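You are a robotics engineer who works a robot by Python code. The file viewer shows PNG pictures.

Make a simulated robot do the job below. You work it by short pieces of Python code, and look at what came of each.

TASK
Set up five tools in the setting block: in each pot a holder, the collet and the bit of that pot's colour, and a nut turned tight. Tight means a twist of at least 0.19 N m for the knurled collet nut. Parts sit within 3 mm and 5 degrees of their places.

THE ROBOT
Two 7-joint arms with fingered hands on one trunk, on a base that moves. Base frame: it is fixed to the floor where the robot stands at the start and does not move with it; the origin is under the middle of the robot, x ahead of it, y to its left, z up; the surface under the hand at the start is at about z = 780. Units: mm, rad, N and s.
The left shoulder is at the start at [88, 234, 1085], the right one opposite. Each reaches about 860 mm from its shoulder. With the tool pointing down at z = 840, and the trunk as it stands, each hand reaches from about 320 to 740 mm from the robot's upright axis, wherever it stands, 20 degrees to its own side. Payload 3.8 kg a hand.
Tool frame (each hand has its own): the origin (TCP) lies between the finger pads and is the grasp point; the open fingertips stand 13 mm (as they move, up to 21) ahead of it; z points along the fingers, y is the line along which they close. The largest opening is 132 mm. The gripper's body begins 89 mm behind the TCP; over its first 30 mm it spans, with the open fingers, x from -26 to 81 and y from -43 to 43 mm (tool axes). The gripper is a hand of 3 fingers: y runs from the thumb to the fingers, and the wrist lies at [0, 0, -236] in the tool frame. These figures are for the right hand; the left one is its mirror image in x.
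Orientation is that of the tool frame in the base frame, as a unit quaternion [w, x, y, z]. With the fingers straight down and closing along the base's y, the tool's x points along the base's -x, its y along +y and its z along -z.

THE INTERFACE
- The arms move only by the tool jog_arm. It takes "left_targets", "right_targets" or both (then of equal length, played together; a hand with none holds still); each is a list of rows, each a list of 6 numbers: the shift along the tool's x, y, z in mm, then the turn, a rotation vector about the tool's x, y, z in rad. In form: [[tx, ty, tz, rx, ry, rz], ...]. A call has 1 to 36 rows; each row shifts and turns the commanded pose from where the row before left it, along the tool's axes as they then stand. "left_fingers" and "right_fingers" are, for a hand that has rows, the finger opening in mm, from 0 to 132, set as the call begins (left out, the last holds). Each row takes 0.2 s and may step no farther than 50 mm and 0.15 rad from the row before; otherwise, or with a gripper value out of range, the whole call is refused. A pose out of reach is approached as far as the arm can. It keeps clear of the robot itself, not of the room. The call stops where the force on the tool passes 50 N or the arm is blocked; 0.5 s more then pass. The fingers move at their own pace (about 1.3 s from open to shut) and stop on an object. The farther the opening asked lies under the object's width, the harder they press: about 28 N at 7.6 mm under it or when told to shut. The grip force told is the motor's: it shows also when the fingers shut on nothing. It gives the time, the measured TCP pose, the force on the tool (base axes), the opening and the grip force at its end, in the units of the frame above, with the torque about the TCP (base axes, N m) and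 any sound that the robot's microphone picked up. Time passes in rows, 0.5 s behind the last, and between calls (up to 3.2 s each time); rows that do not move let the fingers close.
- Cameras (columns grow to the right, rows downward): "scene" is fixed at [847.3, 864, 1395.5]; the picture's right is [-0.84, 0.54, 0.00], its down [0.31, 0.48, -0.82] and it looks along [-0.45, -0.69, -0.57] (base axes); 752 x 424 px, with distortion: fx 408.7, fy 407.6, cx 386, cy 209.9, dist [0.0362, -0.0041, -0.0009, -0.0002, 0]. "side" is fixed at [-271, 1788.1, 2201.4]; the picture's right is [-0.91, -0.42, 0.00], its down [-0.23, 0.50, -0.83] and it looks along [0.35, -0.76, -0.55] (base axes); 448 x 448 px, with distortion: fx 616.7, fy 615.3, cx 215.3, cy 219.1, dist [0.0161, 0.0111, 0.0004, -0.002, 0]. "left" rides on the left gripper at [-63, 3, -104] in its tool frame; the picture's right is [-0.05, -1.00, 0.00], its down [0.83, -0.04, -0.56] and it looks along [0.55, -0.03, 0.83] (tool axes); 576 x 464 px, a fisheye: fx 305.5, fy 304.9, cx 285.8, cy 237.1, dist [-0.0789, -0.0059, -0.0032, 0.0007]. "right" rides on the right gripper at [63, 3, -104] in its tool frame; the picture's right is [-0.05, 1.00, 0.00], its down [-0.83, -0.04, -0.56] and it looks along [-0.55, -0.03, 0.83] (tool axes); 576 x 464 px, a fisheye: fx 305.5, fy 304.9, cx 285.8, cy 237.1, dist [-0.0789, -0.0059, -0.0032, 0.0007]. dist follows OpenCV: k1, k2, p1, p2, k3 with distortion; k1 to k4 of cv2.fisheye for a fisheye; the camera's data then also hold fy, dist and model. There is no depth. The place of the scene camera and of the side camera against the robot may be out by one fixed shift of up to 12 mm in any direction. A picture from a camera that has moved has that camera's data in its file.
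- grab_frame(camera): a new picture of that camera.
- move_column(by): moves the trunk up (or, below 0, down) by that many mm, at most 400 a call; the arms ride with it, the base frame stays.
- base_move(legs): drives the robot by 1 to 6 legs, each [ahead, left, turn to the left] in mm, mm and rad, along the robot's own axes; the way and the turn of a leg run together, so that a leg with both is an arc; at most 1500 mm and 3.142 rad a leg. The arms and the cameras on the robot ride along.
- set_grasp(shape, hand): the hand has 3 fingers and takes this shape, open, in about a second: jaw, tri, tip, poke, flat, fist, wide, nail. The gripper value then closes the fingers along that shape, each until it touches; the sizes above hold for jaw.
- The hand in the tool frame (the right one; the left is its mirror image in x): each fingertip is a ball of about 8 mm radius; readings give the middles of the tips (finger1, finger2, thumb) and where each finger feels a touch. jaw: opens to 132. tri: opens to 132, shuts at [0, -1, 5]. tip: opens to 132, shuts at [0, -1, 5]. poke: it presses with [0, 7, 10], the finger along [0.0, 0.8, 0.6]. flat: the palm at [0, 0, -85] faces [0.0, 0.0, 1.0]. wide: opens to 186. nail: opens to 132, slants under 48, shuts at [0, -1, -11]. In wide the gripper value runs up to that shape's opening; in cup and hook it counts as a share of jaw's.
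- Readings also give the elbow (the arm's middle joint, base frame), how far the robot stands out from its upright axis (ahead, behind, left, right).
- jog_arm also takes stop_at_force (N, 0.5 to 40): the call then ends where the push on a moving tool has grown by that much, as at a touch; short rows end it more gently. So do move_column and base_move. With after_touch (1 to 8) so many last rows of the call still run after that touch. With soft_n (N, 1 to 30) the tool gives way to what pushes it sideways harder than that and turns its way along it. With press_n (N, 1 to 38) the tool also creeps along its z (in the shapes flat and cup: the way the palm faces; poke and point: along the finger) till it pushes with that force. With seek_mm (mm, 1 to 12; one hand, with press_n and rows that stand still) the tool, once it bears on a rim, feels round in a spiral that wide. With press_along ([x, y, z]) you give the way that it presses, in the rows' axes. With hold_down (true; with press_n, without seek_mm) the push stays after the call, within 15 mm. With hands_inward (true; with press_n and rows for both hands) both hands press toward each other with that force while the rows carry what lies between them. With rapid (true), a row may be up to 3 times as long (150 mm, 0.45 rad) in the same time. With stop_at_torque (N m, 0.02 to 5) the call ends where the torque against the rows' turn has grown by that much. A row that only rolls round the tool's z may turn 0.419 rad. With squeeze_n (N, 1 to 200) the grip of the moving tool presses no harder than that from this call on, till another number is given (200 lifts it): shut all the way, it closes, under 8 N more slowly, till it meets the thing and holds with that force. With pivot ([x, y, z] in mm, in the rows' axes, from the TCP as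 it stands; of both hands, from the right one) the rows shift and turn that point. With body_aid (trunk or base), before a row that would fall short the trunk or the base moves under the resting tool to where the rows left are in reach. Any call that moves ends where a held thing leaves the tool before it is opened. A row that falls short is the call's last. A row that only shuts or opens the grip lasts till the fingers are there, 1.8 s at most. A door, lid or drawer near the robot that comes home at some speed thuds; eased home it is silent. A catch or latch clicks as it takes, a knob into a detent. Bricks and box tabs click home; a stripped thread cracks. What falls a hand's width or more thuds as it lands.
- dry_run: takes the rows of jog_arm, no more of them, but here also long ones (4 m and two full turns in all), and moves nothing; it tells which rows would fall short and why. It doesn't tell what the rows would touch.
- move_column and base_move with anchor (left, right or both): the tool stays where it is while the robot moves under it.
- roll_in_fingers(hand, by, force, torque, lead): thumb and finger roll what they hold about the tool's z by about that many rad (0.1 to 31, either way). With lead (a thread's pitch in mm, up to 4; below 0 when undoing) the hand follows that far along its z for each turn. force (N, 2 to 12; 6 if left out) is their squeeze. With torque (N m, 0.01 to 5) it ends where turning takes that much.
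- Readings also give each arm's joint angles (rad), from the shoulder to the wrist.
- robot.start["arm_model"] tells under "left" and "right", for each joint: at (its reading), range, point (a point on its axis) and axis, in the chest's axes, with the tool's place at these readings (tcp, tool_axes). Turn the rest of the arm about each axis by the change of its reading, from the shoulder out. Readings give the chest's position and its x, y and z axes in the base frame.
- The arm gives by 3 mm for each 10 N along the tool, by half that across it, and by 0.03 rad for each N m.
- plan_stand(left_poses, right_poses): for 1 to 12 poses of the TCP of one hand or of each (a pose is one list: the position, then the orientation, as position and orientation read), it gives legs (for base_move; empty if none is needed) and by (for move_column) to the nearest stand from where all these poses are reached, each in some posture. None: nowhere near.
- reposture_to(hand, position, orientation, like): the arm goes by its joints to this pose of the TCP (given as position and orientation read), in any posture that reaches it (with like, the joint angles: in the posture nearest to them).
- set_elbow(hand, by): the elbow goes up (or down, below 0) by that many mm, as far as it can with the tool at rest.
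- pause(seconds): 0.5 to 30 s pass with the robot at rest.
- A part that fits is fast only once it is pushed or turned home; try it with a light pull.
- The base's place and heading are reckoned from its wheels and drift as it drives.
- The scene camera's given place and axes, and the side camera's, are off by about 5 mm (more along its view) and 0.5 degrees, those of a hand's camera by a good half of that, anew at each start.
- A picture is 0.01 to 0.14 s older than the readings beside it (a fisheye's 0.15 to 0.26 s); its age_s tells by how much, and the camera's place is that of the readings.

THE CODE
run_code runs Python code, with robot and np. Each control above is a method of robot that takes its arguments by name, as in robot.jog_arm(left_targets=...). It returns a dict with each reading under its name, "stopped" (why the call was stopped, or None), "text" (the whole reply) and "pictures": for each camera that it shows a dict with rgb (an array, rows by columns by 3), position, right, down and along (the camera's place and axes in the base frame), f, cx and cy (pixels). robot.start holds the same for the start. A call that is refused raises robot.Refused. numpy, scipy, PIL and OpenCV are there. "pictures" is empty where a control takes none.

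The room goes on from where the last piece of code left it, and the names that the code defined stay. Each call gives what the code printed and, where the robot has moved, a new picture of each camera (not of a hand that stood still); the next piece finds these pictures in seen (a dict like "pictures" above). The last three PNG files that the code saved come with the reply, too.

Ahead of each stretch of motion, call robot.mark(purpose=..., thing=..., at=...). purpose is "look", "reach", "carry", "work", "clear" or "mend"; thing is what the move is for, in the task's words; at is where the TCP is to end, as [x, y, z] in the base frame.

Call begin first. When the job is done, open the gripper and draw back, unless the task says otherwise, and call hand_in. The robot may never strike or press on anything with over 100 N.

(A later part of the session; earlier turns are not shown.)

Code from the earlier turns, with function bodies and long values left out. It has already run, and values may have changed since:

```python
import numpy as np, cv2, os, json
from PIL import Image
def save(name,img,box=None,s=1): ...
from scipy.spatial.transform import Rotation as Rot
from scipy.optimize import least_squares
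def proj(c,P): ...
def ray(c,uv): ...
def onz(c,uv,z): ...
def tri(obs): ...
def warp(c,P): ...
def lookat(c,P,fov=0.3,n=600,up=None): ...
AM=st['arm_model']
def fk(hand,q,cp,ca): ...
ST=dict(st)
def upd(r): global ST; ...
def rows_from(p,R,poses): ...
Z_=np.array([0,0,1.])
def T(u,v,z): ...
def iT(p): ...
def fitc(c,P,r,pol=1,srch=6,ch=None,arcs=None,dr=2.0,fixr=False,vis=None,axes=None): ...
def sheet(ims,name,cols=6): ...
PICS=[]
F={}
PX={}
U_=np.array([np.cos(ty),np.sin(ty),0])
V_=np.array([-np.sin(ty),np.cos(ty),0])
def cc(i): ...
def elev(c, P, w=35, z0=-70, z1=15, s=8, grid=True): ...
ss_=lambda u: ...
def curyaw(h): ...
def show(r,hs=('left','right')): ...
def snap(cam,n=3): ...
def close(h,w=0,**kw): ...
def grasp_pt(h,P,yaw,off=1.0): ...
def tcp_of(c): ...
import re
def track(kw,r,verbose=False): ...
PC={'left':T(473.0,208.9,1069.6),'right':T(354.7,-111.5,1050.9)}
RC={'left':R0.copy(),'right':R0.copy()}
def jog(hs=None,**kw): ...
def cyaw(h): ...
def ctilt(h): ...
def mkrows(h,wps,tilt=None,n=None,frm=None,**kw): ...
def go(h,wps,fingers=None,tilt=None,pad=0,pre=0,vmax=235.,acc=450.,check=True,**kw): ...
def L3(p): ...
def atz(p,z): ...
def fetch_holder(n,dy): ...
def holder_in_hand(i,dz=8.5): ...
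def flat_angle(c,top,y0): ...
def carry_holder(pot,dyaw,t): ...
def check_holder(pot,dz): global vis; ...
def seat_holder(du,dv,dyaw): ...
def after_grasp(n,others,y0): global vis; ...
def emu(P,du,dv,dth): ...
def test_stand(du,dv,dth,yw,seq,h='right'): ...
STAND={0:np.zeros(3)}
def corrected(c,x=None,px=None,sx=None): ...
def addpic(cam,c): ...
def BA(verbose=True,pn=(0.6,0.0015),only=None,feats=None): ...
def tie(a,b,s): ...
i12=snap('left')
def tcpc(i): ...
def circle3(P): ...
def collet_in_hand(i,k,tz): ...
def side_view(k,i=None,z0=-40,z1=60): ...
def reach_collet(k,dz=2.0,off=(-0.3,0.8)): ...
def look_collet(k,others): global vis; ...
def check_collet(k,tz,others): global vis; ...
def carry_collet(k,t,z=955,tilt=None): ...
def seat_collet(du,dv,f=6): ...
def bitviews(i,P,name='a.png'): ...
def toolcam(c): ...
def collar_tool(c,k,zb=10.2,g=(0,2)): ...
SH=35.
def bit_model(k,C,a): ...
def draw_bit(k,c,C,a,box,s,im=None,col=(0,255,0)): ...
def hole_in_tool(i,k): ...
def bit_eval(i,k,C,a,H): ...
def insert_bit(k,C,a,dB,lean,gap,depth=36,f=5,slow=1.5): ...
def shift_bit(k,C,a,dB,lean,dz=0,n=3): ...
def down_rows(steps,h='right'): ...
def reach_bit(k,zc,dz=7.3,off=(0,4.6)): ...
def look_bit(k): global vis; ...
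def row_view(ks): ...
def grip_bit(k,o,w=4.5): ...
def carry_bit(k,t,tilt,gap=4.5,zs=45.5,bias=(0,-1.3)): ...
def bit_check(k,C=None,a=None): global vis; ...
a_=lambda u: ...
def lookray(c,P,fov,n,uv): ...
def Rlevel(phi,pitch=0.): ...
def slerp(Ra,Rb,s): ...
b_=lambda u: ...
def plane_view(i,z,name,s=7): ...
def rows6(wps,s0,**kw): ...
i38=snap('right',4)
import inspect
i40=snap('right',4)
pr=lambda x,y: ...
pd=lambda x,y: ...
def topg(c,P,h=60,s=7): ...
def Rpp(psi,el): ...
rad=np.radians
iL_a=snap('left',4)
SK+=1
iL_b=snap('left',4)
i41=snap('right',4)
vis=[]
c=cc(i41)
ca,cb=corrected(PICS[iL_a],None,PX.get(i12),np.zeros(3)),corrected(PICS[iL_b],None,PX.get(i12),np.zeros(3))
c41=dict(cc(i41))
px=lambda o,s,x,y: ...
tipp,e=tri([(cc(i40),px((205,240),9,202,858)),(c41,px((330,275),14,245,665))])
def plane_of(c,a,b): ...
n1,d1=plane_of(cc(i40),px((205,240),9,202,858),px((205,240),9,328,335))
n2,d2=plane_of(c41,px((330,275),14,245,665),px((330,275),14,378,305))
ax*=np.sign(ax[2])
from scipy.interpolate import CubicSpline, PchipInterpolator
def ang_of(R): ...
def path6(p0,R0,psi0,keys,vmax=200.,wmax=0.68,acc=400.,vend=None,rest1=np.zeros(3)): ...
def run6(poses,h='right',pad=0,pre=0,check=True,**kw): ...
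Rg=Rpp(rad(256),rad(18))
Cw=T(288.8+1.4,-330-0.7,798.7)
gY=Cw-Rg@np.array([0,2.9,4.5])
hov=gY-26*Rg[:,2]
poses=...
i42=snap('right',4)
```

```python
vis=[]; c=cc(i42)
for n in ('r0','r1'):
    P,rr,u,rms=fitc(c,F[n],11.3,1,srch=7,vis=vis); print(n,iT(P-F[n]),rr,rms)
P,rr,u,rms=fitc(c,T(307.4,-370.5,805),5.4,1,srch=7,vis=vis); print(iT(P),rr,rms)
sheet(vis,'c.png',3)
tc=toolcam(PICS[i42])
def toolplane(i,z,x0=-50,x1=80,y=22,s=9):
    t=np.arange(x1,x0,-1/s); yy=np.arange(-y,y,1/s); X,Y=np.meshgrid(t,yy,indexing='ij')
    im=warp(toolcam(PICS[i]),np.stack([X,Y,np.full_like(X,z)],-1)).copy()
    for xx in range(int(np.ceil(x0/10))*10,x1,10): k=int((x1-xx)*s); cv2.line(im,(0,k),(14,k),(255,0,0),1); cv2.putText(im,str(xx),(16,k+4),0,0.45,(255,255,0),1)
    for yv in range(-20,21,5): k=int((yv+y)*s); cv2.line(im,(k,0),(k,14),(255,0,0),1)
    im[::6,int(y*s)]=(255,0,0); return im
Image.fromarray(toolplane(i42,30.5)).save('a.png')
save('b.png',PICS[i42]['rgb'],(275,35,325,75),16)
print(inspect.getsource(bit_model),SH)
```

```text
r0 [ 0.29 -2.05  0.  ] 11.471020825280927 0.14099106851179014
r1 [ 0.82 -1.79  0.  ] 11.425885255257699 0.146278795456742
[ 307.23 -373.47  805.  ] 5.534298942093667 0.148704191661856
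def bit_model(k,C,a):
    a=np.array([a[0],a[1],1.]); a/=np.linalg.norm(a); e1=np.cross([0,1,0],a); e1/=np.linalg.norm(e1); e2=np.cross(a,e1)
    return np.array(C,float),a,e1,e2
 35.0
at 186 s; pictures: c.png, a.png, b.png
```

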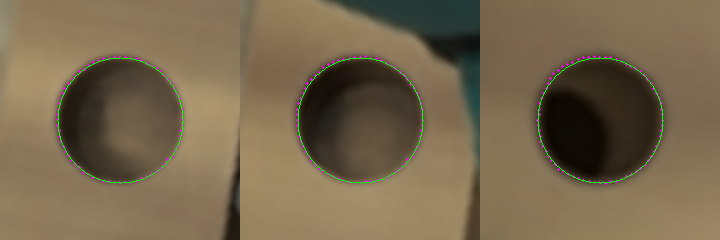

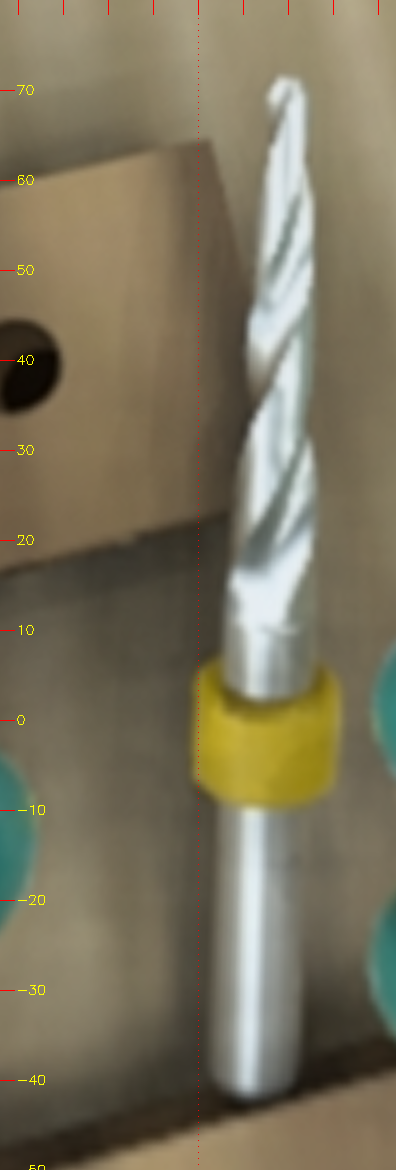

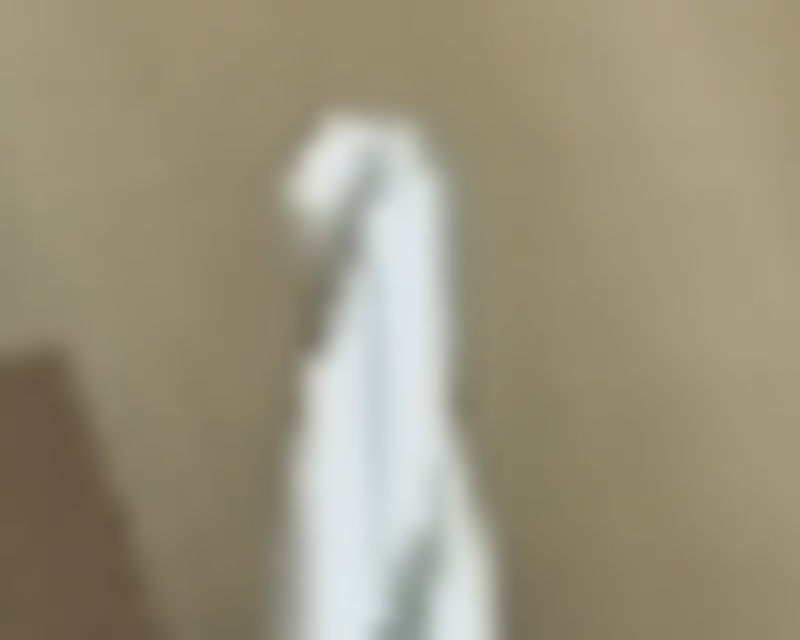

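```python
def shifted(c,d): c=dict(c); c['position']=np.array(c['position'])+d; return c
def reg(i,feats):
    """shift of the camera (3) that puts the given circles on their places"""
    c=cc(i); ob=[]
    for P,r in feats:
        ob.append((P,fitc(c,P,r,1,srch=6)[2]))
    s=least_squares(lambda d:np.r_[np.concatenate([proj(shifted(c,d),P)-u for P,u in ob])/0.2,d/2],np.zeros(3)); print(i,iT(s.x),np.round(s.fun*0.2,2)); return s.x
hY=T(307.0,-371.0,805)
d42=reg(i42,[(F['r0'],11.3),(F['r1'],11.3),(F['r3'],11.3),(hY,5.4)])
d41=reg(i41,[(F['r0'],11.3),(F['r1'],11.3),(F['r2'],11.3),(F['r3'],11.3)])
d40=reg(i40,[(F['r3'],11.3),(F['r4'],11.3),(hY,5.4)])
C42,C41,C40=shifted(cc(i42),d42),shifted(cc(i41),d41),shifted(cc(i40),d40)
tipp,e=tri([(C40,px((205,240),9,202,858)),(C41,px((330,275),14,245,665)),(C42,px((275,35),16,370,135))]); print('tip',iT(tipp),e)
p,R=tcpc(i42); p=p+d42
tl=lambda P:R.T@(P-p)
endp=onz(C42,proj(tc,np.array([-38.2,6.3,30.5])),785.8); print('end',iT(endp),tl(endp),'tip',tl(tipp),np.linalg.norm(tipp-endp))
ax=(tipp-endp)/np.linalg.norm(tipp-endp); print(R.T@ax)
o=np.array(tc['position']); dr=np.array([0.5,7.6,30.5])-o
A=np.c_[dr,-(R.T@ax)]; s=np.linalg.lstsq(A,tl(endp)-o,rcond=None)[0]; print('collar in tool',o+dr*s[0],tl(endp)+R.T@ax*s[1],s[1])
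```

```text
63 [-0.15  2.28 -0.95] [ 0.13  0.33  0.16 -0.07 -0.16 -0.48 -0.11  0.04  0.02  0.23 -0.1 ]
62 [-1.18  0.47 -0.45] [ 0.01 -0.24 -0.05 -0.02  0.07  0.14 -0.09  0.18 -0.11  0.07 -0.04]
57 [-0.63 -0.52 -0.93] [-0.13 -0.37 -0.21 -0.26  0.21  0.61 -0.07 -0.04 -0.09]
tip [ 270.91 -390.42  826.16] [array([-1.9, -0.6]), array([ 0.7, -0.2]), array([-3.3, -0.8])]
end [ 297.74 -290.89  785.8 ] [-39.51   6.32  32.32] tip [70.97  8.44 25.68] 110.70093286512406
[ 1.    0.02 -0.06]
collar in tool [ 0.77  7.59 29.88] [ 0.78  7.1  29.9 ] 40.372041179997055
at 186 s; pictures: none, as the robot has not moved
```

```python
iL_c=snap('left',6)
ims=[]
for j in (iL_a,iL_b,iL_c):
    im=lookat(cc(j),T(287,-335,800),0.12,560,up=Z_).copy(); im[::40,::4]=(0,255,0); im[::4,::40]=(0,255,0); ims.append(im)
sheet(ims,'a.png',3)
# the bit as it lay on the collet rack, for its proportions
Image.fromarray(np.hstack([toolplane(50,4.5,-90,40),toolplane(i42,30.5,-50,80)])).save('b.png')
print(iT(tcpc(50)[0]))
```

```text
[ 297.85 -220.42  801.86]
at 186 s; pictures: a.png, b.png
```

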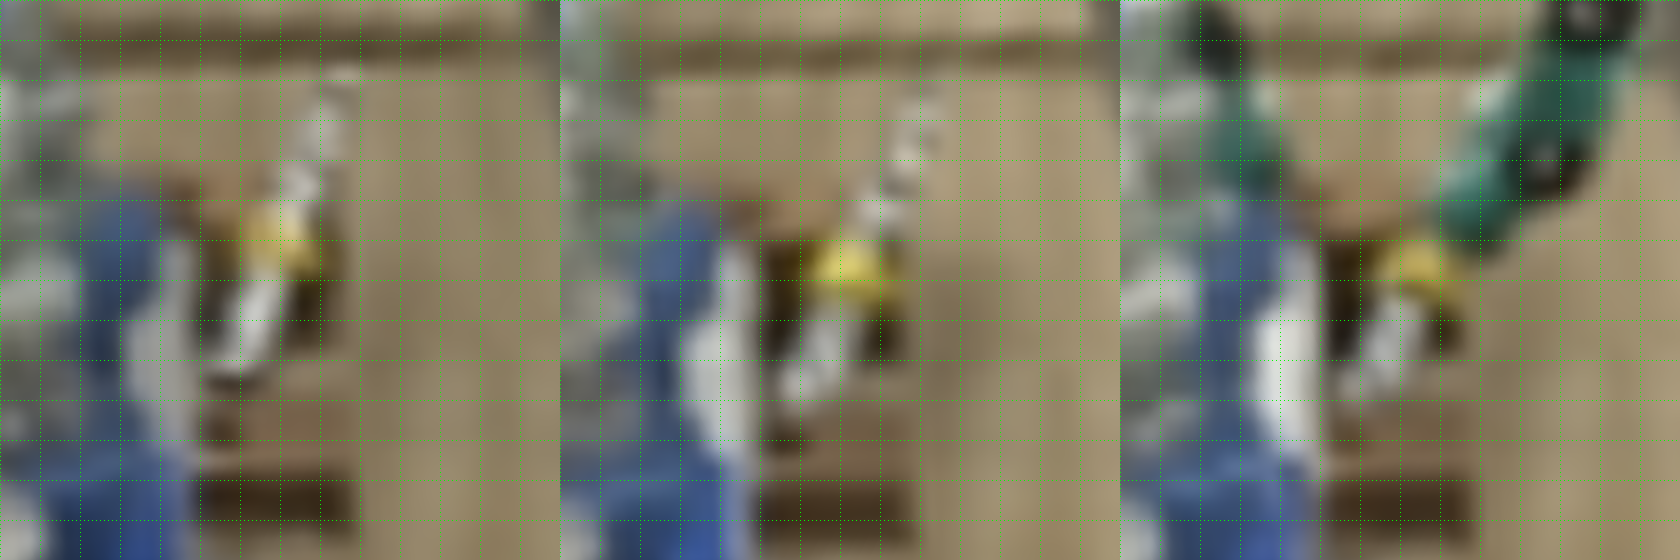

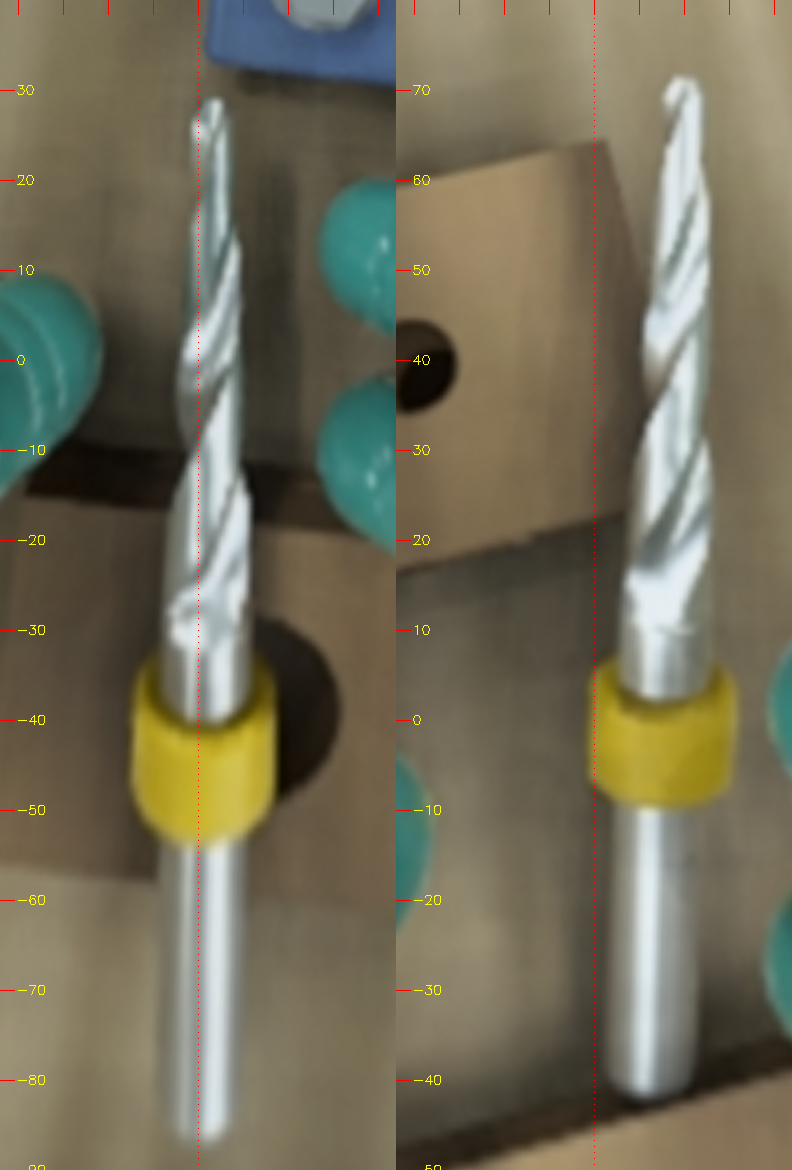

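```python
p,R=PC['right'],RC['right']
R1=R@Rot.from_rotvec([0,0.03,0.03]).as_matrix(); p1=p+R@np.array([1.0,7.5,29.5])-R1@np.array([0,3.3,4.3+0.8])
d=R.T@(p1-p); print(d)
poses=[(p+R@np.array([d[0]*a,d[1]*a,d[2]*b]),slerp(R,R1,a)) for a,b in [(0.45,0.2),(0.85,0.42),(1,0.62),(1,0.8),(1,0.93),(1,1)]]
r=run6(poses,stop_at_force=4,pad=1)
i43=snap('right',4)
Image.fromarray(toolplane(i43,4.3,-50,80,y=30)).save('a.png')
```

```text
[ 0.95  4.2  24.4 ]
t=187.9 stop=None
 right p=[ 230.6 -373.2  804.7] uv=[ 289.76 -329.39] yaw-ty=74.6 tilt=[ 13.36 342.15] F=[0.3, -0.5, 0.9] M=[0.01, -0.02, 0.0] w=29.9 gf=0.0
   tips=[[12.0, 23.1, 4.6], [-11.3, 22.2, 4.9], [-0.6, -23.9, 4.2]] q=[1.396, 1.478, -1.012, 2.037, 1.433, -1.763, -1.789]
  | right joints allow a turn about the tool's z of: [4.712, -1.222]
  right cmd [ 289.18 -329.43  804.79] meas-cmd [ 0.58  0.04 -0.09] rot [ 5.22 -1.92 -4.48] cmd tilt [  9.89 344.01]
at 188 s; pictures: scene, right, side, a.png
```

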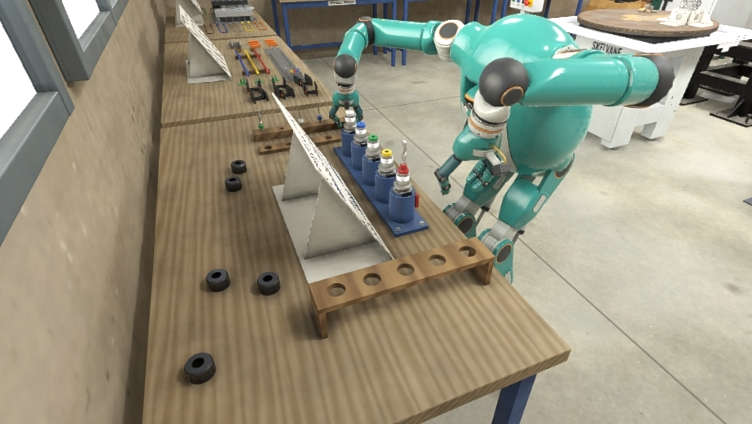

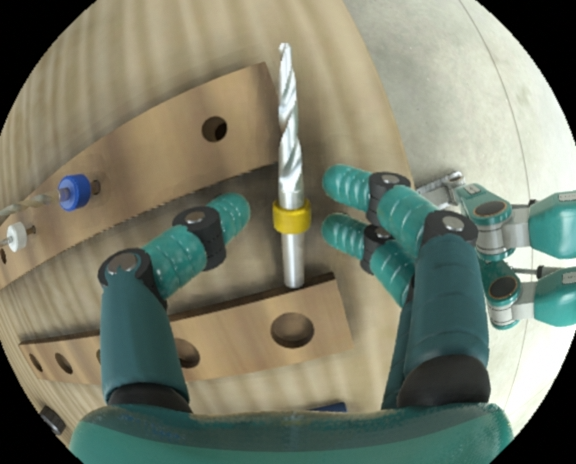

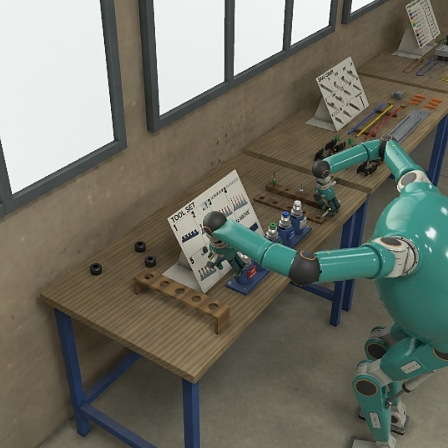

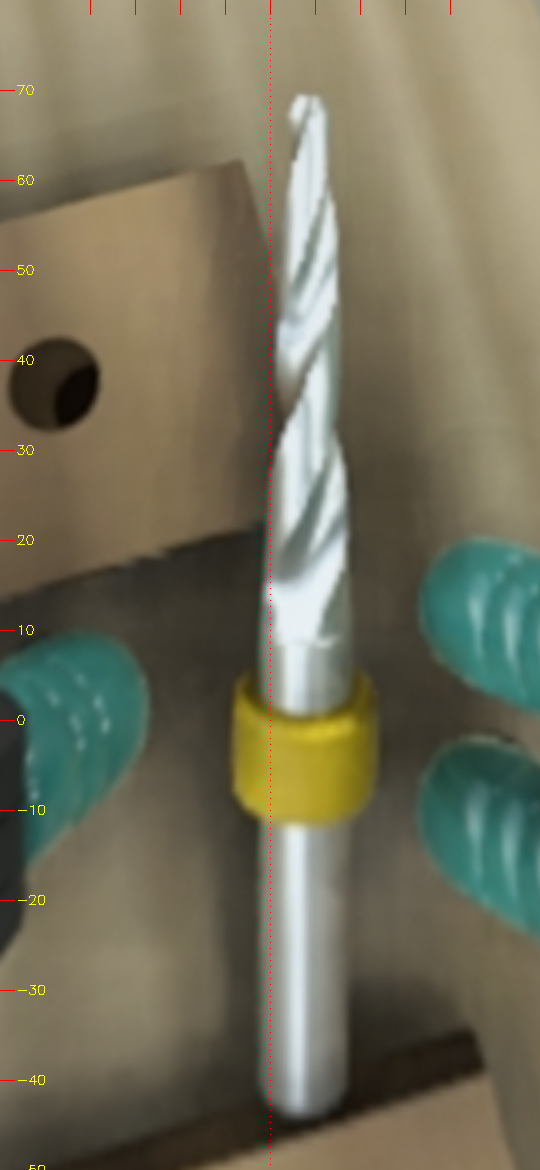

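```python
r=jog(right_targets=[[-1.2,0.2,0.5,0,0,0],[-1.1,0.1,0.4,0,0,0],[0.]*6])
i44=snap('right',3); A=toolplane(i44,4.3,-50,80,y=30)
Image.fromarray(A).save('a.png')
```

```text
t=188.7 stop=None
 right p=[ 232.  -372.8  802.9] uv=[ 291.07 -328.76] yaw-ty=74.6 tilt=[ 13.36 342.15] F=[0.2, -0.7, 0.0] M=[0.03, 0.0, 0.0] w=29.9 gf=0.0
   tips=[[12.0, 23.1, 4.6], [-11.3, 22.2, 4.9], [-0.6, -23.9, 4.2]] q=[1.396, 1.47, -1.014, 2.033, 1.428, -1.763, -1.785]
  | right joints allow a turn about the tool's z of: [4.712, -1.222]
  right cmd [ 289.41 -327.56  803.17] meas-cmd [ 1.66 -1.2  -0.27] rot [ 5.22 -1.92 -4.48] cmd tilt [  9.89 344.01]
at 189 s; pictures: scene, side, a.png
```

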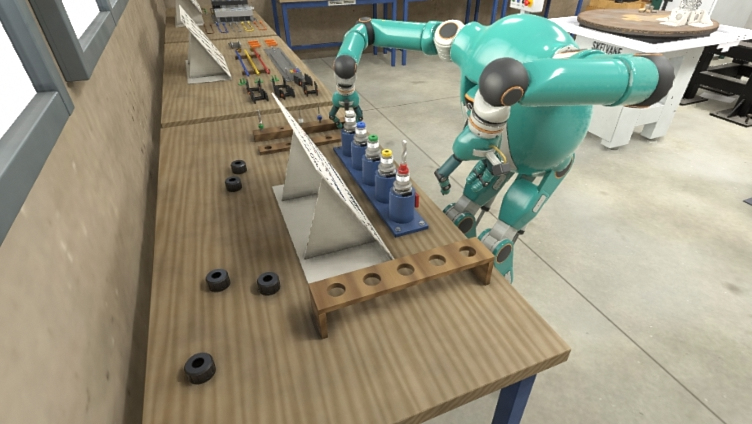

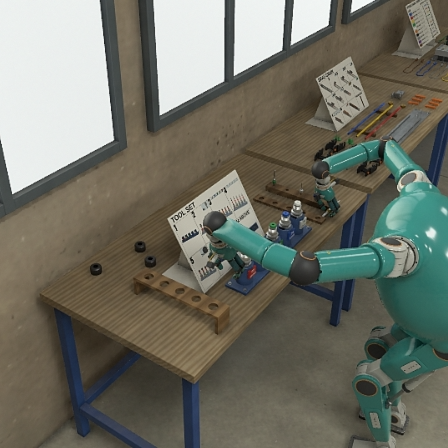

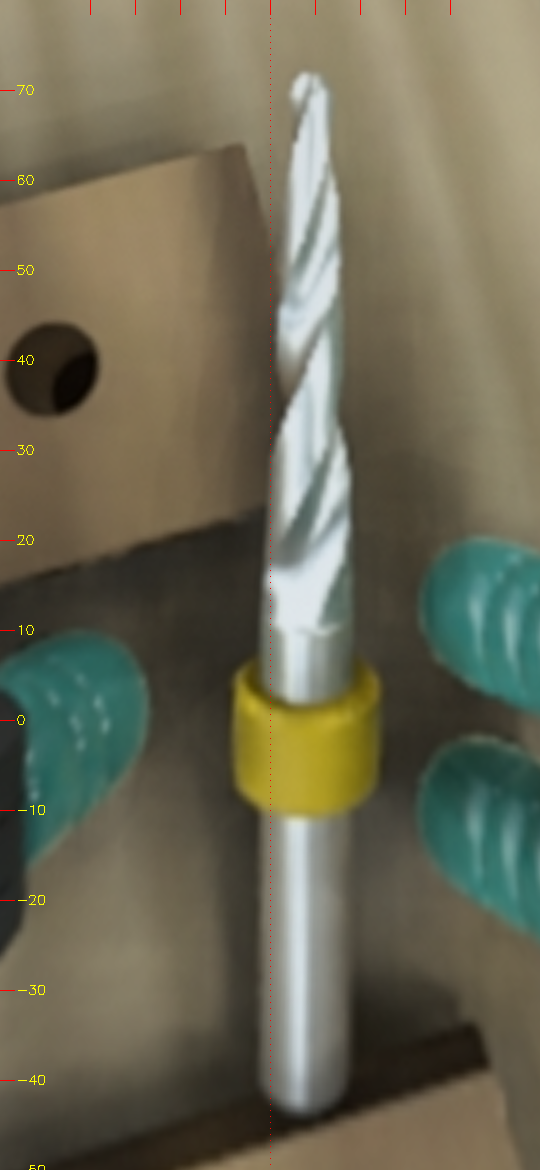

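```python
r=jog(right_targets=[[0.]*6],right_fingers=2.0,squeeze_n=6)
i45=snap('right',3); A=toolplane(i45,4.3,-50,80,y=30)
Image.fromarray(A).save('a.png')
```

```text
t=190.4 stop=None
 right p=[ 232.  -373.   802.8] uv=[ 291.1  -328.96] yaw-ty=74.6 tilt=[ 16.14 341.54] F=[-0.4, -0.8, -0.4] M=[-0.03, 0.02, 0.0] w=6.7 gf=6.3
   tips=[[11.7, 11.9, 6.0], [-12.4, 13.0, 5.7], [-0.5, -11.9, 4.1]] q=[1.396, 1.471, -1.014, 2.033, 1.428, -1.763, -1.785]
  | left_mean force: [-0.05, 0.27, 0.16]
  | right_mean force: [-0.21, 0.31, 0.11]
  | right_touch: [[11.8, 6.7, 3.4], [-10.8, 7.1, 2.8], [0.1, -5.6, 2.9]]
  | right joints allow a turn about the tool's z of: [4.712, -1.222]
  right cmd [ 289.41 -327.56  803.17] meas-cmd [ 1.7  -1.4  -0.37] rot [ 7.94 -2.53 -4.  ] cmd tilt [  9.89 344.01]
at 190 s; pictures: scene, right, side, a.png
```

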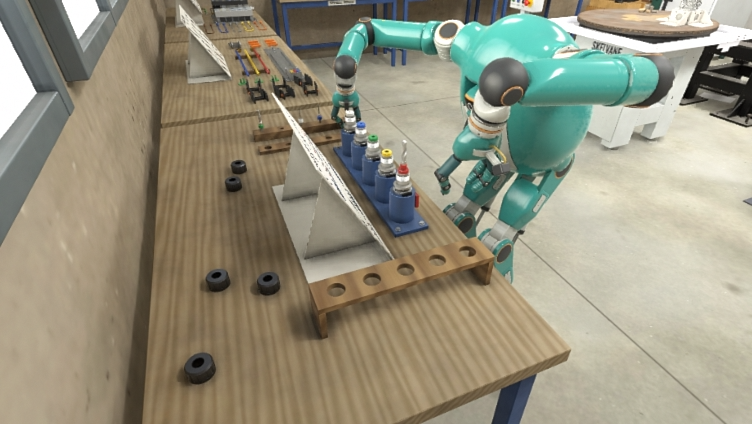

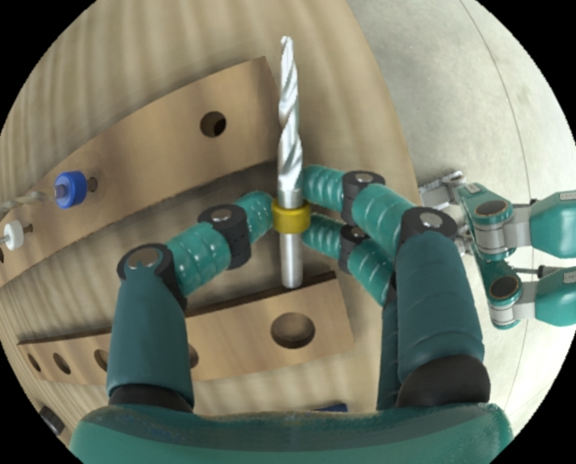

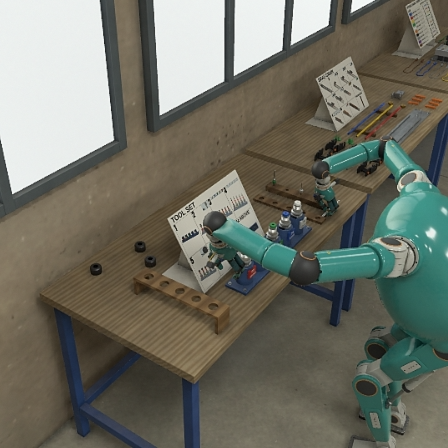

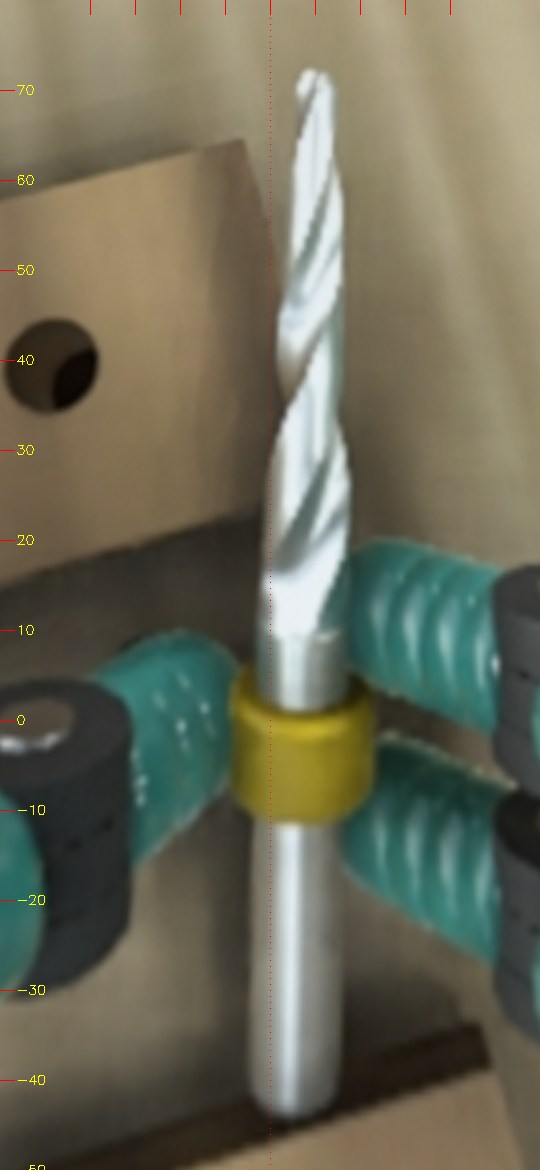

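```python
p,R=PC['right'],RC['right']
poses=[(p+T(0,-1.5*min(1,z/4),z),R) for z in (2,6,12,17,20)]
r=run6(poses,pad=1,check=False)
i46=snap('right',3)
r=robot.pause(seconds=1.5); upd(r); show(r,['right'])
i47=snap('right',3)
ims=[toolplane(j,1.3,-50,80,y=22) for j in (i45,i46,i47)]
for im in ims: im[::45,::5]=(0,255,0)
sheet(ims,'a.png',3)
```

```text
t=191.7 stop=None
 right p=[ 231.4 -373.4  823.2] uv=[ 290.58 -329.45] yaw-ty=74.6 tilt=[ 16.14 341.54] F=[0.3, 1.0, -0.2] M=[-0.02, -0.01, -0.02] w=6.6 gf=5.7
   tips=[[11.7, 11.9, 6.0], [-12.4, 13.0, 5.7], [-0.5, -11.9, 4.1]] q=[1.422, 1.496, -0.988, 2.049, 1.468, -1.796, -1.791]
  | right_touch: [[11.5, 6.3, 2.7], [-12.0, 6.7, 3.1], [-0.5, -6.9, 3.2]]
  | right joints allow a turn about the tool's z of: [4.712, -1.222]
  right cmd [ 289.41 -329.06  823.17] meas-cmd [ 1.17 -0.39  0.03] rot [ 7.94 -2.53 -4.  ] cmd tilt [  9.89 344.01]
t=193.2 stop=None
 right p=[ 231.3 -373.3  822.8] uv=[ 290.46 -329.37] yaw-ty=74.6 tilt=[ 16.14 341.54] F=[-0.5, 0.4, -0.6] M=[0.0, 0.0, -0.02] w=6.6 gf=6.2
   tips=[[11.7, 11.9, 6.0], [-12.4, 13.0, 5.7], [-0.5, -11.9, 4.1]] q=[1.422, 1.496, -0.99, 2.047, 1.468, -1.796, -1.791]
  | left_mean force: [0.3, 0.07, 0.14]
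  | right_mean force: [-0.04, -0.09, -0.52]
  | right_touch: [[11.0, 7.4, 2.8], [-11.0, 7.4, 2.9], [0.7, -6.3, 2.3]]
at 193 s; pictures: scene, right, side, a.png
```

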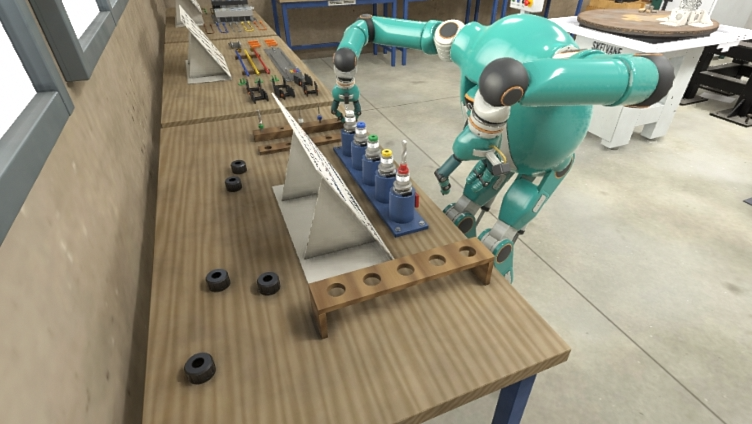

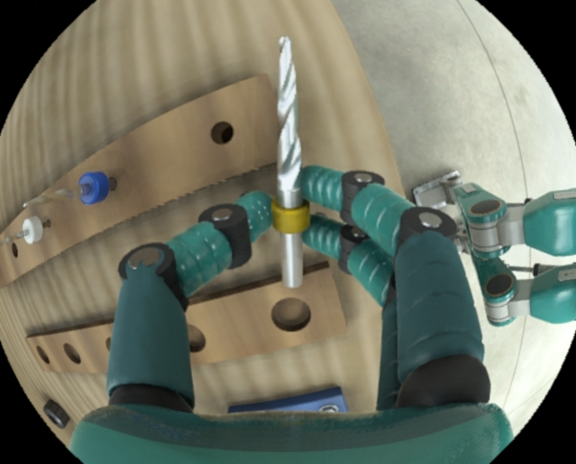

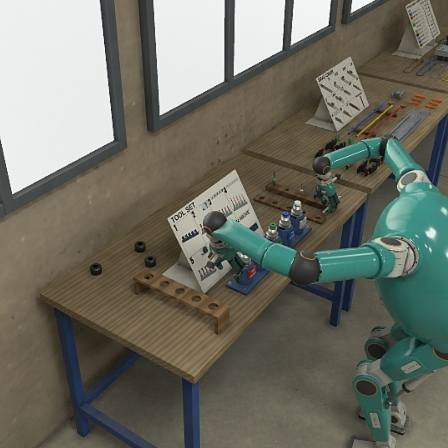

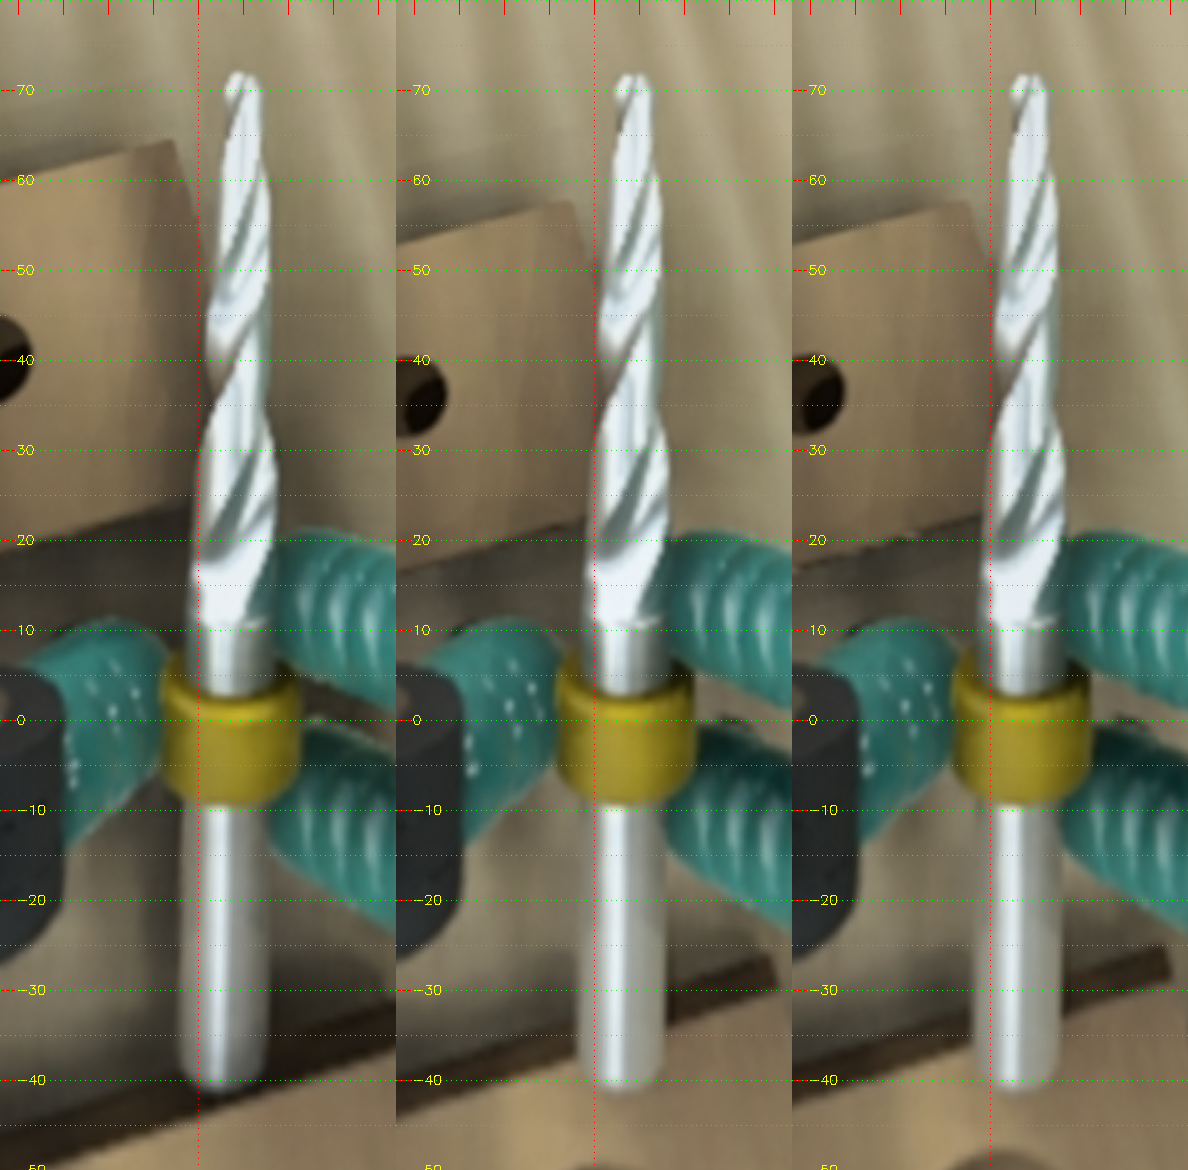

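```python
def chest():
    t=ST['text']; g=lambda k:eval(re.search(k+r': (.*)',t).group(1)); return g('chest position'),g('chest axes')
def iksim(poses,h='right',q0=None,verbose=True,every=3,off=np.zeros(3),cpa=None):
    q=np.array(ST[h+'_joint angles'] if q0 is None else q0,float); cp,ca=cpa or chest(); lo,hi=np.array(AM[h]['range']).T; out=[]
    for n,(p,R) in enumerate(poses):
        qp=q.copy()
        for it in range(25):
            p_,R_,_=fk(h,q,cp,ca); e=np.r_[(p+off-p_)/200,Rot.from_matrix(R@R_.T).as_rotvec()]; J=np.zeros((6,7))
            if np.abs(e).max()<1e-3: break
            for j in range(7):
                qq=q.copy(); qq[j]+=1e-4; p2,R2,_=fk(h,qq,cp,ca); J[:,j]=np.r_[(p2-p_)/200,Rot.from_matrix(R2@R_.T).as_rotvec()]/1e-4
            W=np.diag(np.clip(np.minimum(q-lo,hi-q)/0.4,0.03,1)); q=np.clip(q+W@J.T@np.linalg.solve(J@W@J.T+1e-4*np.eye(6),e),lo,hi)
        pts=fk(h,q,cp,ca)[2]; out.append((q.copy(),pts))
        if verbose and (n%every==0 or n==len(poses)-1): print(n,iT(p).round(),q,'dq %.2f'%np.abs(q-qp).max(),'err %.3f'%np.abs(e).max(),'elbow',iT(pts[3]-off).round())
    return out
p=PC['right']
k1=[(T(296,-322,850),250,20),(T(345,-275,890),200,24),(T(410,-215,925),130,32),(T(425,-175,955),62,48)]
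P1=path6(p,RC['right'],255,k1,vmax=110,wmax=0.56,acc=180)
Rf=Rpp(rad(40),rad(90)); hovY=atz(F['kY']+T(1,-1,0)-Rf@np.array([0,3.2,1.3]),928.1+37+14)
k2=[(T(405,-40,995),46,66),(T(362,100,1000),40,86),(atz(hovY,992),40,90),(hovY,40,90)]
P2=path6(*P1[-1],62,k2,vmax=110,wmax=0.5,acc=180,vend=[(14,30)])
print(len(P1),len(P2)); o=iksim(P1+P2)
print(robot.dry_run(right_targets=rows_from(PC['right'],RC['right'],(P1+P2)[1::2]))['text'])
```

```text
38 35
0 [ 290. -328.  827.] [ 1.43  1.49 -0.99  2.04  1.48 -1.81 -1.78] dq 0.01 err 0.000 elbow [ 146. -499. 1079.]
3 [ 297. -321.  852.] [ 1.51  1.47 -0.99  1.99  1.54 -1.87 -1.72] dq 0.03 err 0.000 elbow [ 155. -490. 1085.]
6 [ 312. -306.  869.] [ 1.6   1.4  -1.03  1.85  1.62 -1.94 -1.53] dq 0.08 err 0.000 elbow [ 174. -471. 1087.]
9 [ 329. -290.  881.] [ 1.69  1.32 -1.09  1.65  1.72 -1.98 -1.29] dq 0.08 err 0.000 elbow [ 193. -449. 1090.]
12 [ 347. -274.  891.] [ 1.75  1.26 -1.14  1.46  1.81 -1.99 -1.06] dq 0.07 err 0.001 elbow [ 206. -430. 1093.]
15 [ 365. -257.  901.] [ 1.78  1.21 -1.14  1.29  1.89 -1.99 -0.85] dq 0.07 err 0.000 elbow [ 216. -415. 1093.]
18 [ 385. -241.  910.] [ 1.78  1.17 -1.08  1.14  1.94 -1.98 -0.62] dq 0.08 err 0.000 elbow [ 223. -404. 1088.]
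21 [ 401. -226.  918.] [ 1.74  1.15 -0.98  1.07  1.97 -1.94 -0.35] dq 0.09 err 0.000 elbow [ 223. -403. 1080.]
24 [ 411. -213.  926.] [ 1.66  1.19 -0.86  1.12  2.02 -1.84 -0.05] dq 0.10 err 0.000 elbow [ 214. -419. 1071.]
27 [ 417. -202.  934.] [ 1.56  1.27 -0.78  1.26  2.07 -1.66  0.25] dq 0.10 err 0.000 elbow [ 195. -447. 1066.]
30 [ 422. -191.  942.] [ 1.46  1.38 -0.72  1.45  2.11 -1.4   0.54] dq 0.10 err 0.000 elbow [ 168. -477. 1069.]
33 [ 425. -182.  949.] [ 1.35  1.51 -0.7   1.67  2.09 -1.08  0.85] dq 0.11 err 0.000 elbow [ 137. -506. 1081.]
36 [ 425. -176.  955.] [ 1.3   1.61 -0.71  1.85  1.99 -0.84  1.14] dq 0.07 err 0.000 elbow [ 115. -520. 1097.]
39 [ 424. -163.  960.] [ 1.32  1.61 -0.72  1.91  1.91 -0.77  1.27] dq 0.07 err 0.000 elbow [ 114. -521. 1099.]
42 [ 420. -132.  972.] [ 1.36  1.6  -0.76  2.01  1.69 -0.67  1.56] dq 0.11 err 0.000 elbow [ 119. -517. 1100.]
45 [ 415. -101.  983.] [ 1.4   1.56 -0.78  2.11  1.38 -0.63  1.92] dq 0.12 err 0.000 elbow [ 131. -510. 1094.]
48 [410. -69. 991.] [ 1.4   1.47 -0.76  2.19  1.06 -0.69  2.24] dq 0.10 err 0.000 elbow [ 148. -496. 1076.]
51 [404. -36. 995.] [ 1.38  1.34 -0.73  2.24  0.79 -0.8   2.44] dq 0.08 err 0.000 elbow [ 169. -475. 1047.]
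54 [397.  -3. 997.] [ 1.36  1.19 -0.73  2.28  0.55 -0.91  2.57] dq 0.08 err 0.000 elbow [ 187. -447. 1012.]
57 [388.  29. 999.] [ 1.34  1.03 -0.75  2.29  0.32 -1.01  2.64] dq 0.07 err 0.000 elbow [ 200. -413.  976.]
60 [ 377.   60. 1000.] [ 1.32  0.89 -0.79  2.29  0.12 -1.09  2.67] dq 0.06 err 0.000 elbow [ 207. -377.  945.]
63 [ 365.   92. 1000.] [ 1.32  0.76 -0.84  2.26 -0.05 -1.13  2.68] dq 0.05 err 0.000 elbow [ 209. -341.  921.]
66 [349. 127. 999.] [ 1.33  0.63 -0.89  2.21 -0.19 -1.16  2.69] dq 0.05 err 0.000 elbow [ 208. -303.  902.]
69 [334. 154. 993.] [ 1.33  0.53 -0.94  2.16 -0.29 -1.18  2.7 ] dq 0.03 err 0.001 elbow [ 203. -273.  889.]
72 [334. 155. 979.] [ 1.3   0.53 -0.96  2.15 -0.34 -1.16  2.72] dq 0.01 err 0.000 elbow [ 197. -276.  880.]
every row is in reach
right fingertips at the last pose, as now bent (base frame): [[367.0, 90.0, 996.0], [367.0, 89.0, 972.0], [353.0, 110.0, 984.0]]
at 193 s; pictures: scene, side
```

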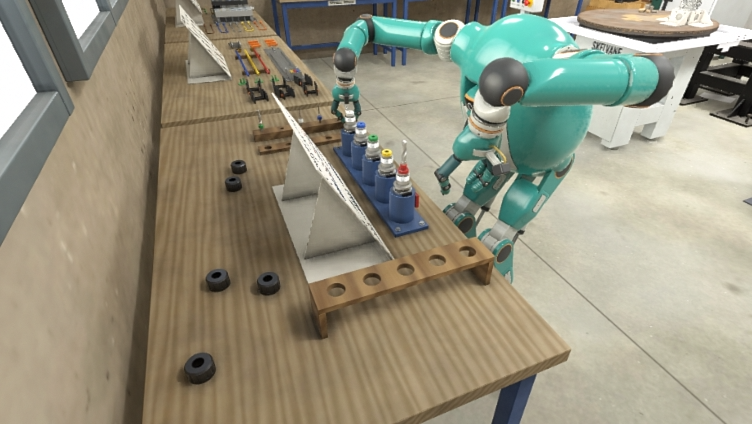

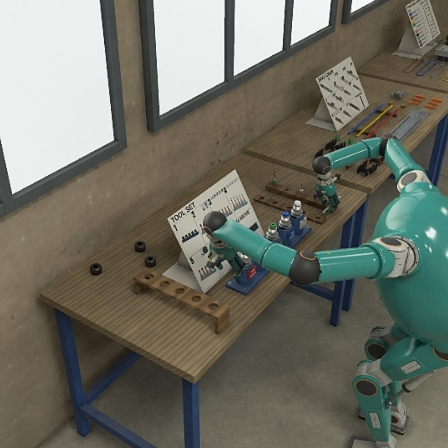

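```python
k1=[(T(296,-322,852),248,17),(T(340,-280,892),198,9),(T(400,-215,928),130,17),(T(420,-175,955),66,42)]
P1=path6(PC['right'],RC['right'],255,k1,vmax=110,wmax=0.6,acc=180); print(len(P1))
o=iksim(P1,every=5)
robot.mark(purpose='mend',thing='yellow bit: stand it upright and take it to the yellow collet',at=L3(hovY))
r=run6(P1)
i48=snap('right',3)
ims=[toolplane(j,1.3,-50,80,y=22) for j in (i47,i48)]
for im in ims: im[::45,::5]=(0,255,0)
sheet(ims,'a.png',2); print(iT(np.array(r['right_elbow'])))
```

```text
37
0 [ 290. -328.  827.] [ 1.43  1.5  -0.99  2.04  1.48 -1.8  -1.78] dq 0.02 err 0.000 elbow [ 144. -500. 1080.]
5 [ 306. -312.  867.] [ 1.5   1.5  -0.93  1.94  1.63 -1.83 -1.58] dq 0.07 err 0.000 elbow [ 149. -495. 1091.]
10 [ 332. -288.  887.] [ 1.55  1.45 -0.9   1.8   1.71 -1.81 -1.12] dq 0.10 err 0.000 elbow [ 160. -485. 1091.]
15 [ 360. -260.  904.] [ 1.63  1.36 -0.91  1.63  1.75 -1.84 -0.65] dq 0.09 err 0.000 elbow [ 184. -460. 1089.]
20 [ 389. -230.  920.] [ 1.7   1.27 -0.92  1.44  1.81 -1.83 -0.2 ] dq 0.09 err 0.000 elbow [ 203. -436. 1088.]
25 [ 406. -206.  934.] [ 1.67  1.27 -0.86  1.4   1.88 -1.73  0.27] dq 0.09 err 0.000 elbow [ 201. -438. 1086.]
30 [ 416. -187.  946.] [ 1.56  1.38 -0.78  1.53  1.97 -1.45  0.73] dq 0.09 err 0.000 elbow [ 175. -470. 1083.]
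35 [ 420. -175.  955.] [ 1.39  1.55 -0.73  1.79  1.95 -1.02  1.13] dq 0.06 err 0.000 elbow [ 131. -509. 1094.]
36 [ 420. -175.  955.] [ 1.38  1.56 -0.73  1.81  1.95 -1.    1.15] dq 0.02 err 0.000 elbow [ 129. -511. 1095.]
Traceback (most recent call last):
  File "code103", line 6, in <module>
    r=run6(P1)
  File "code94", line 29, in run6
    rows=[[0.]*6]*pre+rows_from(PC[h],RC[h],poses)+[[0.]*6]*pad; assert len(rows)<=36,len(rows)
                                                                        ^^^^^^^^^^^^^
AssertionError: 37
at 193 s; pictures: none, as the robot has not moved
```

```python
P1=path6(PC['right'],RC['right'],255,k1,vmax=114,wmax=0.62,acc=190); print(len(P1))
r=run6(P1)
i48=snap('right',3)
ims=[toolplane(j,1.3,-50,80,y=22) for j in (i47,i48)]
for im in ims: im[::45,::5]=(0,255,0)
sheet(ims,'a.png',2); print(iT(np.array(r['right_elbow'])))
```

```text
35
t=200.7 stop=None
 right p=[ 386.2 -243.   955.9] uv=[ 421.39 -175.  ] yaw-ty=-113.9 tilt=[ -4.7  735.96] F=[0.1, -1.1, -0.3] M=[0.02, -0.01, -0.01] w=6.6 gf=5.7
   tips=[[11.7, 11.9, 6.0], [-12.4, 13.0, 5.7], [-0.5, -11.9, 4.1]] q=[1.447, 1.578, -0.798, 1.806, 1.969, -0.976, 1.14]
  | right_touch: [[10.6, 5.5, 2.9], [-11.3, 8.0, 2.2], [1.0, -6.0, 3.5]]
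  | right joints allow a turn about the tool's z of: [1.92, -4.189]
  right cmd [ 420. -175.  955.] meas-cmd [ 1.39 -0.    0.9 ] rot [-3.67  2.92 -2.33] cmd tilt [  0.   733.04]
[ 129.94 -512.59 1099.6 ]
at 201 s; pictures: scene, right, side, a.png
```

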